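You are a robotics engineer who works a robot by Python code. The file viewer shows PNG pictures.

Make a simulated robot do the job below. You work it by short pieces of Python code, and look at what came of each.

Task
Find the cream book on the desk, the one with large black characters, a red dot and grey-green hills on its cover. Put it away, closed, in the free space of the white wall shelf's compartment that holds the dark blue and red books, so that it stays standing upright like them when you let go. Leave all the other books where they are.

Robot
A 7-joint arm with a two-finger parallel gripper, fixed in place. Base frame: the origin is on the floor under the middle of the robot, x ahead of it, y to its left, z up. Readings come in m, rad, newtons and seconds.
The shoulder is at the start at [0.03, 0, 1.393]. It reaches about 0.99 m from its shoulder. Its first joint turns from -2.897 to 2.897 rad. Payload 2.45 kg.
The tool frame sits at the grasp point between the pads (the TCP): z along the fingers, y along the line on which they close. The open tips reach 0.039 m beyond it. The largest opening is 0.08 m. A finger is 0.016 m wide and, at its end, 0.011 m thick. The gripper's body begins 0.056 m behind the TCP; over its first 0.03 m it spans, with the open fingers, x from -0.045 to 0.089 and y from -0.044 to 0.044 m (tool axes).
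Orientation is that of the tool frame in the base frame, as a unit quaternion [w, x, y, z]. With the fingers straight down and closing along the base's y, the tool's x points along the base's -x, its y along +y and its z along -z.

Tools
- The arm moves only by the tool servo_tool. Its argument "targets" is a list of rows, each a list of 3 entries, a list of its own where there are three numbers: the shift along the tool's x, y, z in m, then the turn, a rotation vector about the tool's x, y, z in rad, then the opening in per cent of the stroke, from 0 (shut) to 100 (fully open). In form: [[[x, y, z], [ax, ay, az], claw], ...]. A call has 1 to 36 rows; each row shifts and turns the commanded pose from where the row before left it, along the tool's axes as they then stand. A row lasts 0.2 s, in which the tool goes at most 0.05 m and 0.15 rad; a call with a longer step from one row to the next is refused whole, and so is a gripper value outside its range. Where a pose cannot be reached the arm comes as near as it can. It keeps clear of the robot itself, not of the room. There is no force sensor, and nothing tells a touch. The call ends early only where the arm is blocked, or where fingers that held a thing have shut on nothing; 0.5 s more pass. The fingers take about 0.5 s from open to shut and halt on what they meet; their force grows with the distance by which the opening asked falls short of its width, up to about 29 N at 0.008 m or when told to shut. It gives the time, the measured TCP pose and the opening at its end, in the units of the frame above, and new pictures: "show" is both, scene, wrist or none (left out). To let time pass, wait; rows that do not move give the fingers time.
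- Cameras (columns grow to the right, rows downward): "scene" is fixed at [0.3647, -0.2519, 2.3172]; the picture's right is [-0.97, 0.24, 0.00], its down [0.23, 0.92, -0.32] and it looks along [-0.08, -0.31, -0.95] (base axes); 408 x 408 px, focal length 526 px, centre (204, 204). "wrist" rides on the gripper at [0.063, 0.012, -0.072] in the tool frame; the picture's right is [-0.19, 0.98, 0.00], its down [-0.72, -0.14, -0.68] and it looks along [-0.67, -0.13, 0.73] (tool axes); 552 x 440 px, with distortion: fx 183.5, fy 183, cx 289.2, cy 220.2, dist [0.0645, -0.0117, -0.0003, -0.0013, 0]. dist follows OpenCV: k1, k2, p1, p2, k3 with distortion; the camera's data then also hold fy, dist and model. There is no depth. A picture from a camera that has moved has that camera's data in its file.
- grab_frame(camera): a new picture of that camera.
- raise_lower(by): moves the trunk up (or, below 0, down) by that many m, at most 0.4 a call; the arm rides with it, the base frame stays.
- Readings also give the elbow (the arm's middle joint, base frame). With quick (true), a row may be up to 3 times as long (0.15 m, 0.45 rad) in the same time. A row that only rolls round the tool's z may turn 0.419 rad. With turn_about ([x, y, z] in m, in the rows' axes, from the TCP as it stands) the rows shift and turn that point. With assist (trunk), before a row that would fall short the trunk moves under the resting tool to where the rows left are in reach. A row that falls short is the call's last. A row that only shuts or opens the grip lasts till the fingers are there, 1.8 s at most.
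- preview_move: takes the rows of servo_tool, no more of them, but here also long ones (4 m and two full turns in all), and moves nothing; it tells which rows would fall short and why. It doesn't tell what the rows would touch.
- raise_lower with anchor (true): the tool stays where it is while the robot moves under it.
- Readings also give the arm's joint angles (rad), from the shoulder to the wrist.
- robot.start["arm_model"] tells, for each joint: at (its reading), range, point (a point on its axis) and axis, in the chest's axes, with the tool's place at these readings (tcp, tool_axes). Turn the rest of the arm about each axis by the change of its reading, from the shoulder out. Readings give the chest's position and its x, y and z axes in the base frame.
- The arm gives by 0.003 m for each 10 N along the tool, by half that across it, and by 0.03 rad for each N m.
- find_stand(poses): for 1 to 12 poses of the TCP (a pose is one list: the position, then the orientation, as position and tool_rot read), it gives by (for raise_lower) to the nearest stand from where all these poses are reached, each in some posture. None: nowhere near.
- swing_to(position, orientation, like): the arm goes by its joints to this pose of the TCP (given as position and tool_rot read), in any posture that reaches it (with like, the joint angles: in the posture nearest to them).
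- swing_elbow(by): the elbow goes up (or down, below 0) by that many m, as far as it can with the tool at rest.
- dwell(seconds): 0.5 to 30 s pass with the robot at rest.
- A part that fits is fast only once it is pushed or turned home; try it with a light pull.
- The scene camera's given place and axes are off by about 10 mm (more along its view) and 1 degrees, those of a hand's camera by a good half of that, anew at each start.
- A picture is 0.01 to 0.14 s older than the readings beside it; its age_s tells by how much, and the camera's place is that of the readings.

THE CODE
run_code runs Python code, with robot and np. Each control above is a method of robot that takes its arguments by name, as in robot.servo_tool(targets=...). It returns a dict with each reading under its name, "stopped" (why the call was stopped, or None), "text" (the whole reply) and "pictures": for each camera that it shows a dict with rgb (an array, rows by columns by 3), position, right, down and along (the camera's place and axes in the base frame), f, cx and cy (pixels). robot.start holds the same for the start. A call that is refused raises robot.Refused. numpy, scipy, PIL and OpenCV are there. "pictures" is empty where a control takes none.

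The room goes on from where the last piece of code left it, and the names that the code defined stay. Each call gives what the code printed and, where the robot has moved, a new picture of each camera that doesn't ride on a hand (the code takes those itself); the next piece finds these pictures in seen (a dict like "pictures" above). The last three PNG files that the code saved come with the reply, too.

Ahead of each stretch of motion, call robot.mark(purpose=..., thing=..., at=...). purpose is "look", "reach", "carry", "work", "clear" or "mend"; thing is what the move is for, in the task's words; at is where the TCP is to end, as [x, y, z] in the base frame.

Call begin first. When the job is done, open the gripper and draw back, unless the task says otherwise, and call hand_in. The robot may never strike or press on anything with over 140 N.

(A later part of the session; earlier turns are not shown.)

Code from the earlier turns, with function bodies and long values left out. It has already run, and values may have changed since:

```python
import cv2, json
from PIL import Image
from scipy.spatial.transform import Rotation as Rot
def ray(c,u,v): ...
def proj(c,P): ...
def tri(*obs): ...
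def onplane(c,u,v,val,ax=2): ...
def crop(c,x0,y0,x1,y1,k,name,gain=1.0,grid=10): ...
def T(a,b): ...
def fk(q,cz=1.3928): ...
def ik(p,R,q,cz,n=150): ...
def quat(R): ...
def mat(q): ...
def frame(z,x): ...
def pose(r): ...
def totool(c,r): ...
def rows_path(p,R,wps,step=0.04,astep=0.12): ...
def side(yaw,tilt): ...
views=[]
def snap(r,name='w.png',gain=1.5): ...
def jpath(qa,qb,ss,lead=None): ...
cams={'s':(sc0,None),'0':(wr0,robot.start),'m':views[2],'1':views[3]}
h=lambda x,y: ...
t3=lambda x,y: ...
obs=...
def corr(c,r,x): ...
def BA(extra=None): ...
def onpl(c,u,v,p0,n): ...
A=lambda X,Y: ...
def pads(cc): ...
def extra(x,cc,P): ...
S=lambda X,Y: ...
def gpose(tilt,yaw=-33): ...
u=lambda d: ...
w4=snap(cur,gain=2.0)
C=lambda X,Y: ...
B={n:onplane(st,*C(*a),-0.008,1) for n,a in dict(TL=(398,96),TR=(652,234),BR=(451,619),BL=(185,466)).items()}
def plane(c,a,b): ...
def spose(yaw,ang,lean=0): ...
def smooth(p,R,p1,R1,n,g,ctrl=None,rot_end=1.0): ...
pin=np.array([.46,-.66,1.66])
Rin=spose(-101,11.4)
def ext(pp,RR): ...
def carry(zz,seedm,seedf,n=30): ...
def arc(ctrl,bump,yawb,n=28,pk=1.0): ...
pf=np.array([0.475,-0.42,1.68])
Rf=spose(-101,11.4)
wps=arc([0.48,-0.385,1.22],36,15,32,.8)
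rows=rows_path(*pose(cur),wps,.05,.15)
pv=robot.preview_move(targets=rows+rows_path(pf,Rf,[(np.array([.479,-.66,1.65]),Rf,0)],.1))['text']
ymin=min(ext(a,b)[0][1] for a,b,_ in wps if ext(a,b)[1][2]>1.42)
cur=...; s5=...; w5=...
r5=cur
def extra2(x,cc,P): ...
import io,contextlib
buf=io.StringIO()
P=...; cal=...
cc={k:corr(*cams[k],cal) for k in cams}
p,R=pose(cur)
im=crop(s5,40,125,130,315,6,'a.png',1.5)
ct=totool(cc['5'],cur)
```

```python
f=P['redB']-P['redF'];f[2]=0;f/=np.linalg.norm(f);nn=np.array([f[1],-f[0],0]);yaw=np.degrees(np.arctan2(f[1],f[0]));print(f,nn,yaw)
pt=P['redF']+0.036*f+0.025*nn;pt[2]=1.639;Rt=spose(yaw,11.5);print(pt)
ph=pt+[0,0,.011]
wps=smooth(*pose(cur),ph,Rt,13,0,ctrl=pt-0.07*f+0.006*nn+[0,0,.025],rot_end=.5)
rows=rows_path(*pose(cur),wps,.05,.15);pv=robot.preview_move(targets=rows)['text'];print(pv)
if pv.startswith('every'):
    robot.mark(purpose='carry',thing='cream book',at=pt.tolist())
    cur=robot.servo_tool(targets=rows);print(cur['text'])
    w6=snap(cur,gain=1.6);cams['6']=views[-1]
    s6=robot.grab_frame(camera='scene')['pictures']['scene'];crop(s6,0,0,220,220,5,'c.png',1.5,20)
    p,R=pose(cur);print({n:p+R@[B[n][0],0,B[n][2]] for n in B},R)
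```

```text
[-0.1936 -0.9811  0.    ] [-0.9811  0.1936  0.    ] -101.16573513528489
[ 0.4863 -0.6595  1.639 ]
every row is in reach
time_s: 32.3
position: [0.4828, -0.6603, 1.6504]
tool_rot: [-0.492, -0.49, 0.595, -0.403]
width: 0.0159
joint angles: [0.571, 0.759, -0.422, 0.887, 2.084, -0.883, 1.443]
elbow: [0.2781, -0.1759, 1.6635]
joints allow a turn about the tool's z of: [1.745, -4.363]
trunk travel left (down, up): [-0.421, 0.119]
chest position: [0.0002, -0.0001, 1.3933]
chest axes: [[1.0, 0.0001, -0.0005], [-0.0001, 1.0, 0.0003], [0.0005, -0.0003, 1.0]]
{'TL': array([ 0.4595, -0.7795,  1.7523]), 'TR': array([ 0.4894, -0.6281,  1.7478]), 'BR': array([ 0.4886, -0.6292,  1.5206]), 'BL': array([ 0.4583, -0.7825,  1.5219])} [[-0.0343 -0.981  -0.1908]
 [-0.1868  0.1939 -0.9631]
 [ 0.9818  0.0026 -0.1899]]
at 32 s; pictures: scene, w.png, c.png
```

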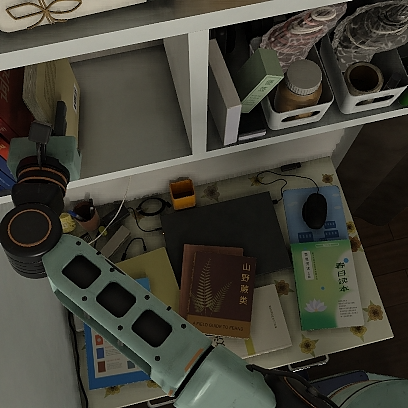

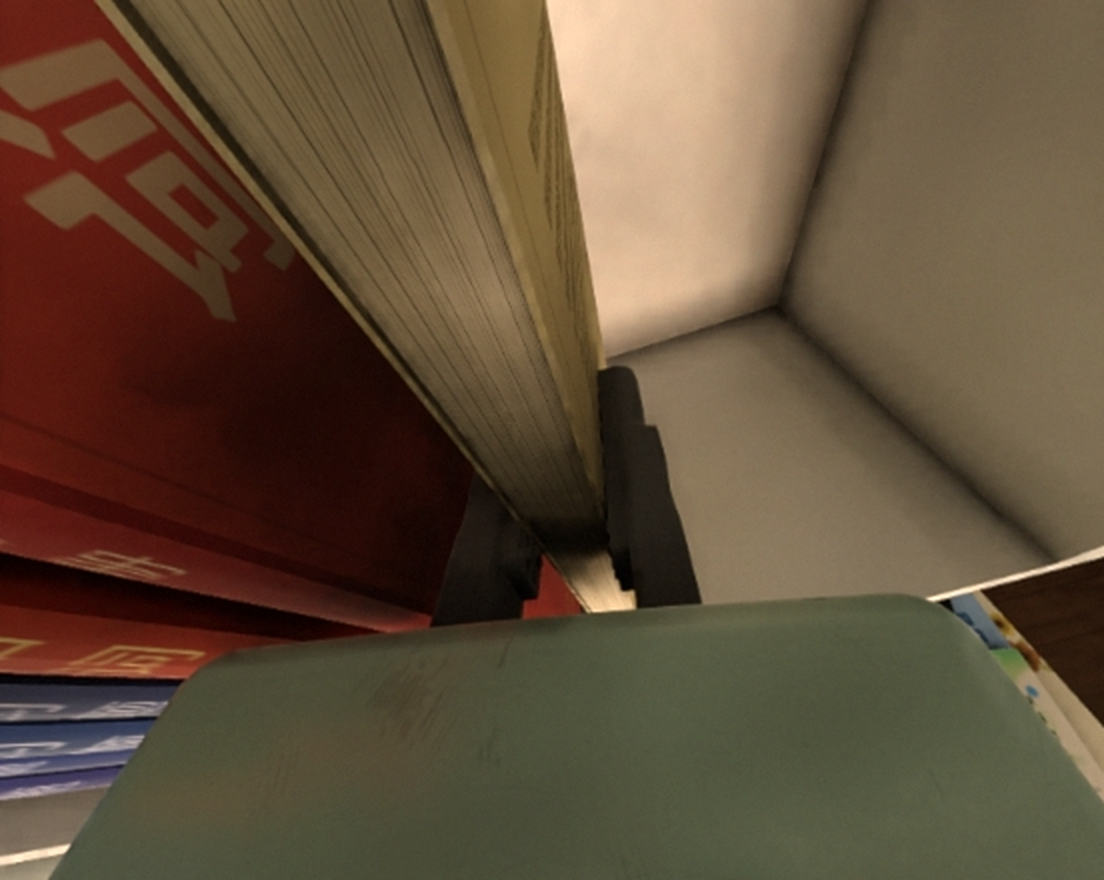

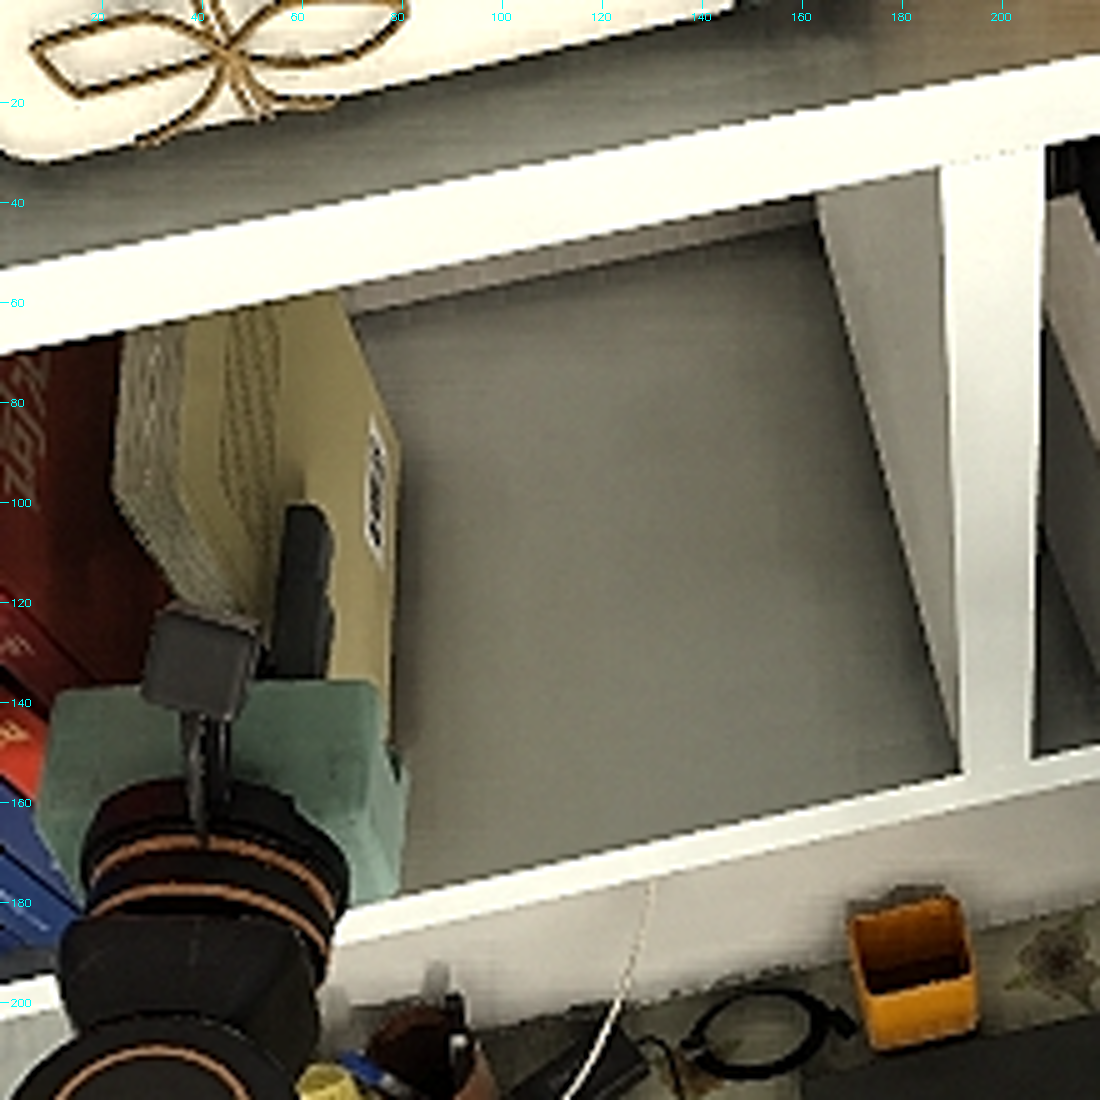

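```python
p,R=pose(cur);pt=p+0.003*f-0.002*nn;pt[2]=1.6378
robot.mark(purpose='carry',thing='cream book',at=pt.tolist())
rows=rows_path(p,R,smooth(p,R,pt,spose(yaw,11.4),5,0,rot_end=.6))
cur=robot.servo_tool(targets=rows);print(cur['text'],pt)
w7=snap(cur,gain=1.6)
s7=robot.grab_frame(camera='scene')['pictures']['scene'];crop(s7,0,0,220,220,5,'c.png',1.5,20)
p,R=pose(cur);print({n:p+R@[B[n][0],0,B[n][2]] for n in B},R)
```

```text
time_s: 33.5
position: [0.4852, -0.6632, 1.6407]
tool_rot: [-0.492, -0.491, 0.596, -0.402]
width: 0.0159
joint angles: [0.571, 0.77, -0.426, 0.895, 2.075, -0.874, 1.464]
elbow: [0.2788, -0.1792, 1.6593]
joints allow a turn about the tool's z of: [1.745, -4.538]
trunk travel left (down, up): [-0.421, 0.119]
chest position: [-0.0, 0.0003, 1.3934]
chest axes: [[1.0, 0.0001, -0.0003], [-0.0001, 1.0, 0.0], [0.0003, 0.0, 1.0]] [ 0.4842 -0.6636  1.6378]
{'TL': array([ 0.4619, -0.7827,  1.7423]), 'TR': array([ 0.4919, -0.6313,  1.7382]), 'BR': array([ 0.4909, -0.6317,  1.511 ]), 'BL': array([ 0.4605, -0.785 ,  1.5119])} [[-0.0337 -0.9809 -0.1917]
 [-0.1897  0.1946 -0.9624]
 [ 0.9813  0.004  -0.1926]]
at 34 s; pictures: scene, w.png, c.png
```

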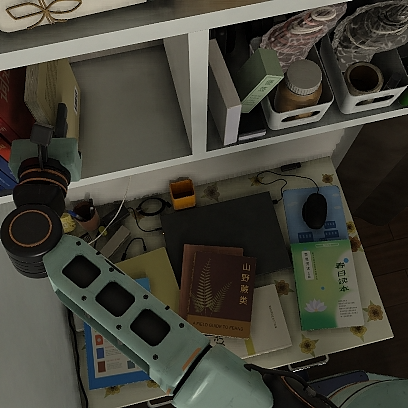

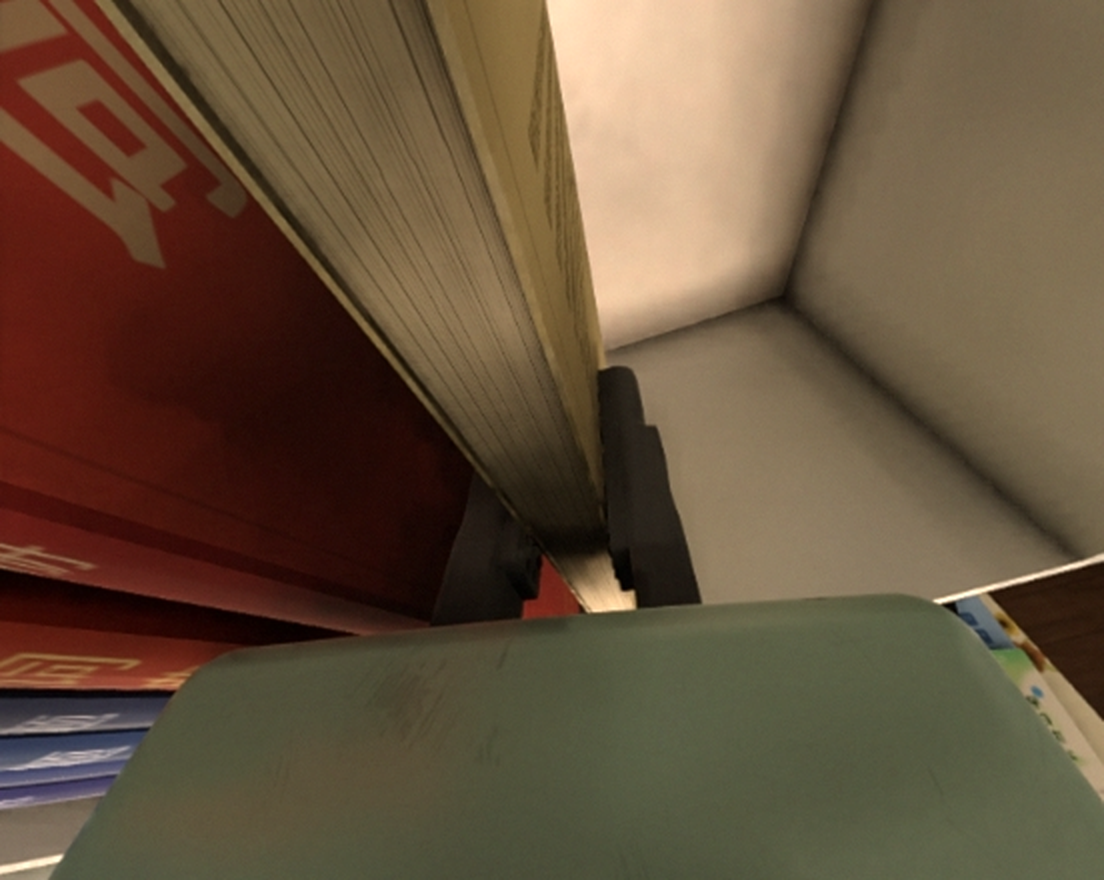

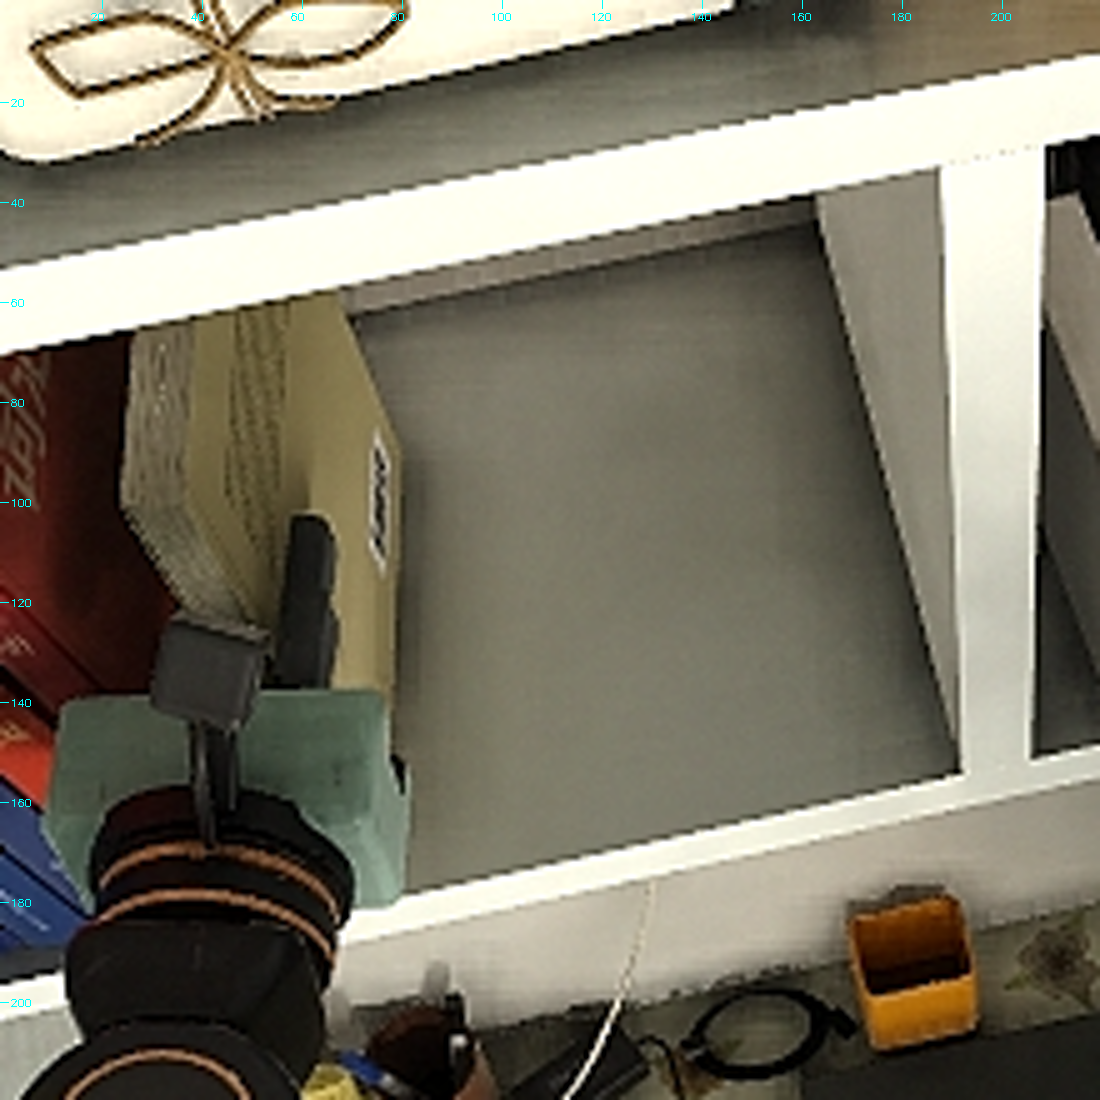

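```python
p,R=pose(cur);pout=p-0.17*f+[0,0,.02]
robot.mark(purpose='clear',thing='cream book',at=pout.tolist())
cur=robot.servo_tool(targets=[[[0,0,0],[0,0,0],g] for g in(24,36)]);print(cur['text'])
w8=snap(cur,gain=1.9)
s8=robot.grab_frame(camera='scene')['pictures']['scene'];crop(s8,0,0,220,220,5,'c.png',1.5,20)
```

```text
time_s: 34.5
position: [0.4839, -0.6635, 1.6392]
tool_rot: [-0.489, -0.492, 0.598, -0.401]
width: 0.0283
joint angles: [0.576, 0.77, -0.419, 0.892, 2.084, -0.876, 1.457]
elbow: [0.2805, -0.1811, 1.6592]
joints allow a turn about the tool's z of: [1.745, -4.538]
trunk travel left (down, up): [-0.421, 0.119]
chest position: [0.0001, 0.0001, 1.3933]
chest axes: [[1.0, 0.0001, -0.0004], [-0.0001, 1.0, 0.0002], [0.0004, -0.0002, 1.0]]
at 35 s; pictures: scene, w.png, c.png
```

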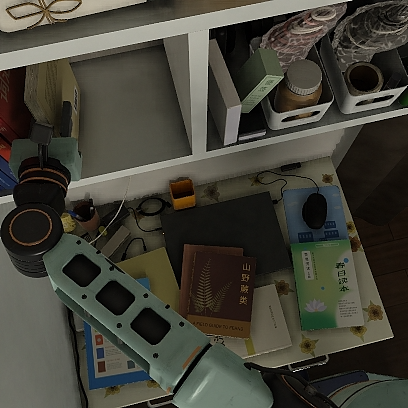

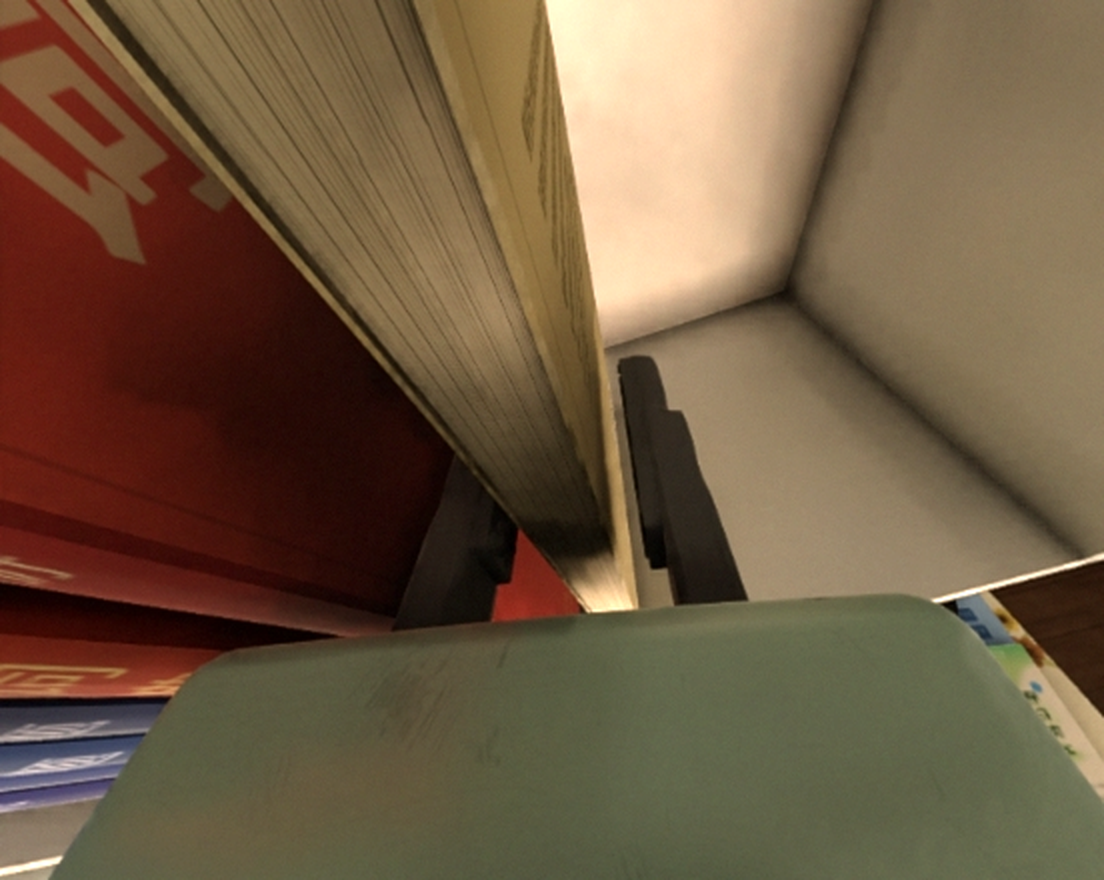

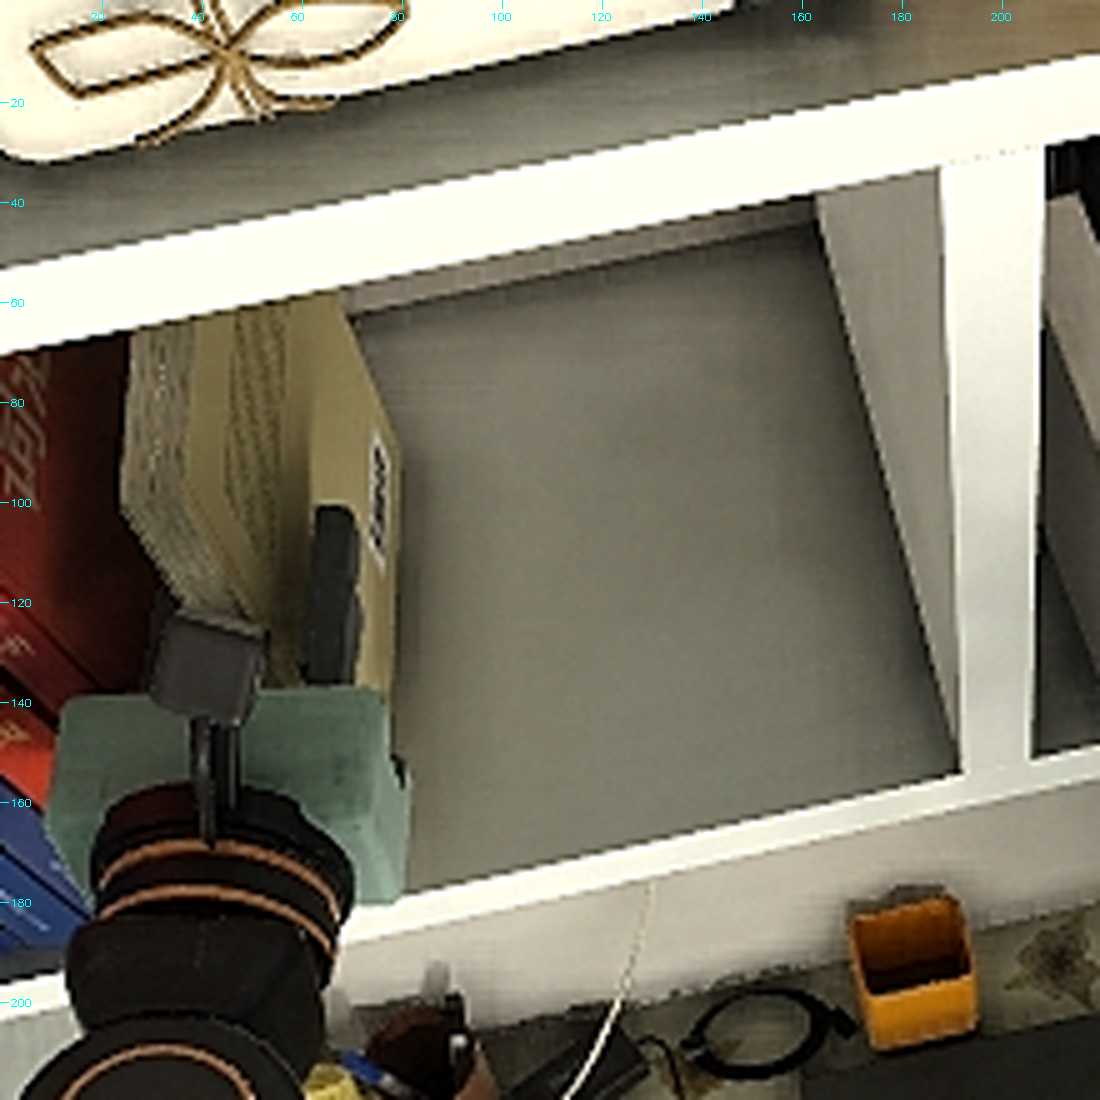

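```python
ds=[(.005,36),(.010,36),(.014,36),(.017,36),(.02,36),(.024,36),(.028,36),(.03,60),(.026,85),(.018,100),(.008,100)]
rows=[[[0,0,-d],[0,0,0],g] for d,g in ds]
p,R=pose(cur);pv=robot.preview_move(targets=rows)['text'];print(pv)
if pv.startswith('every'):
    robot.mark(purpose='clear',thing='cream book',at=(p-R[:,2]*.2).tolist())
    cur=robot.servo_tool(targets=rows);print(cur['text'])
    w9=snap(cur,gain=1.7)
    s9=robot.grab_frame(camera='scene')['pictures']['scene'];crop(s9,0,0,408,408,3,'c.png',1.4,40)
```

```text
every row is in reach
time_s: 37.3
position: [0.5231, -0.472, 1.6769]
tool_rot: [-0.491, -0.49, 0.6, -0.399]
width: 0.0793
joint angles: [0.18, 0.518, -0.482, 1.234, 1.965, -1.122, 1.614]
elbow: [0.2536, -0.0591, 1.7284]
joints allow a turn about the tool's z of: [1.396, -4.538]
trunk travel left (down, up): [-0.421, 0.119]
chest position: [0.0001, 0.0001, 1.393]
chest axes: [[1.0, 0.0001, -0.0004], [-0.0001, 1.0, 0.0002], [0.0004, -0.0002, 1.0]]
at 37 s; pictures: scene, w.png, c.png
```

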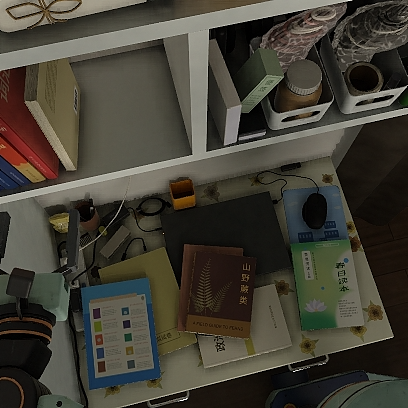

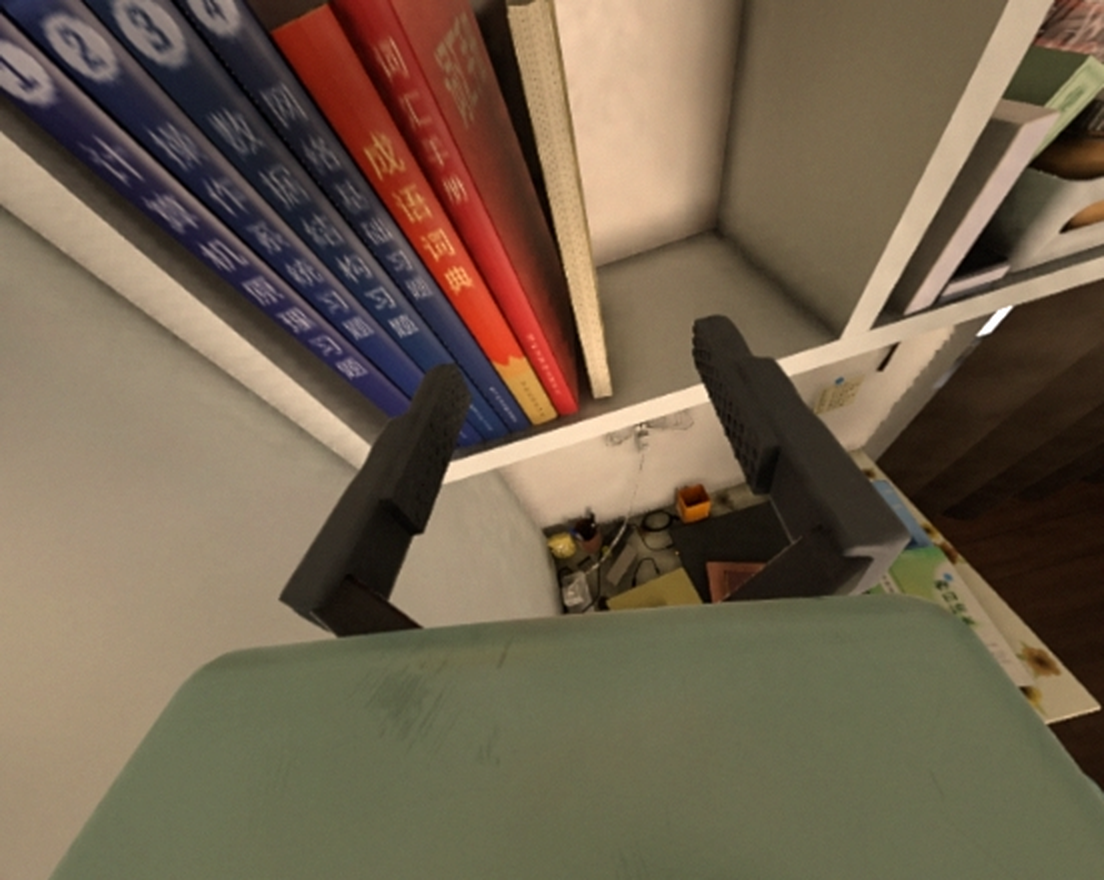

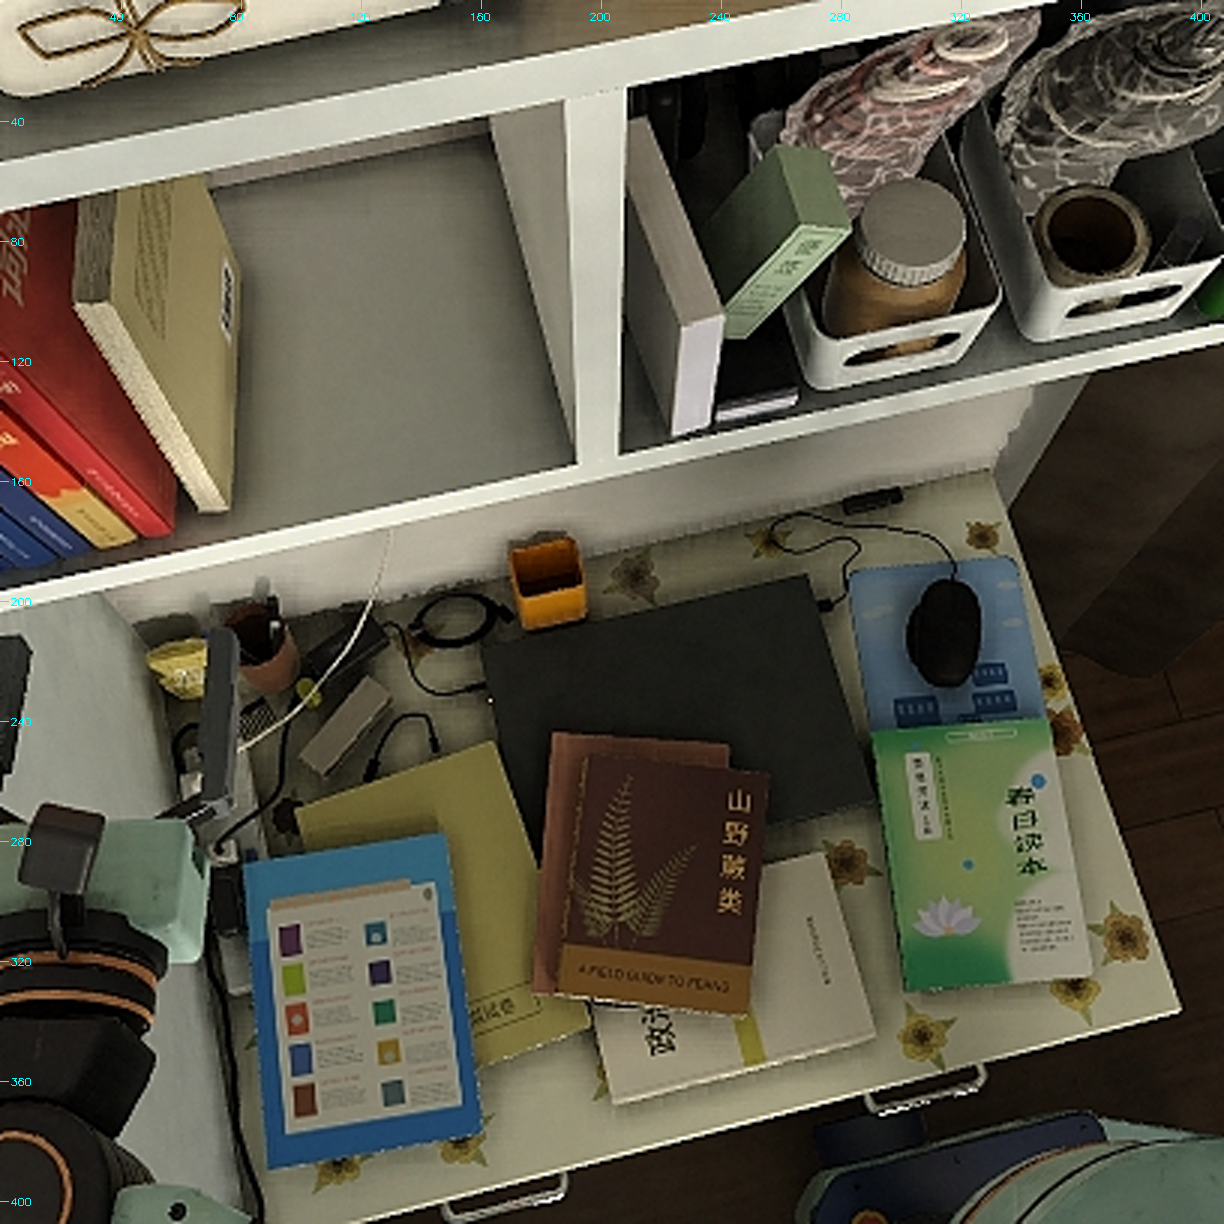

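```python
import time;time.sleep(2)
c9=corr(w9,cur,cal)
a,ea=tri((cc['s'],*t3(76,305)),(c9,*h(507,6)));b,eb=tri((cc['s'],*t3(199,513)),(c9,*h(593,399)))
print(a,b,ea,eb,np.degrees(np.arccos((a-b)[2]/np.linalg.norm(a-b))))
s10=robot.grab_frame(camera='scene')['pictures']['scene']
g=lambda s:cv2.GaussianBlur(s['rgb'].astype(np.float32),(3,3),0)
print(np.abs(g(s10)-g(s9))[55:180,15:90].max())
```

```text
[ 0.4994 -0.6362  1.7372] [ 0.5017 -0.6363  1.5106] [0.0004622943280819114, 0.00046229432808192087] [0.0005187363110112067, 0.0005187363110113818] 0.5720722178907713
2.1875
at 37 s; pictures: none, as the robot has not moved
```

Request:
hand_in()

```text
Handed in.
```

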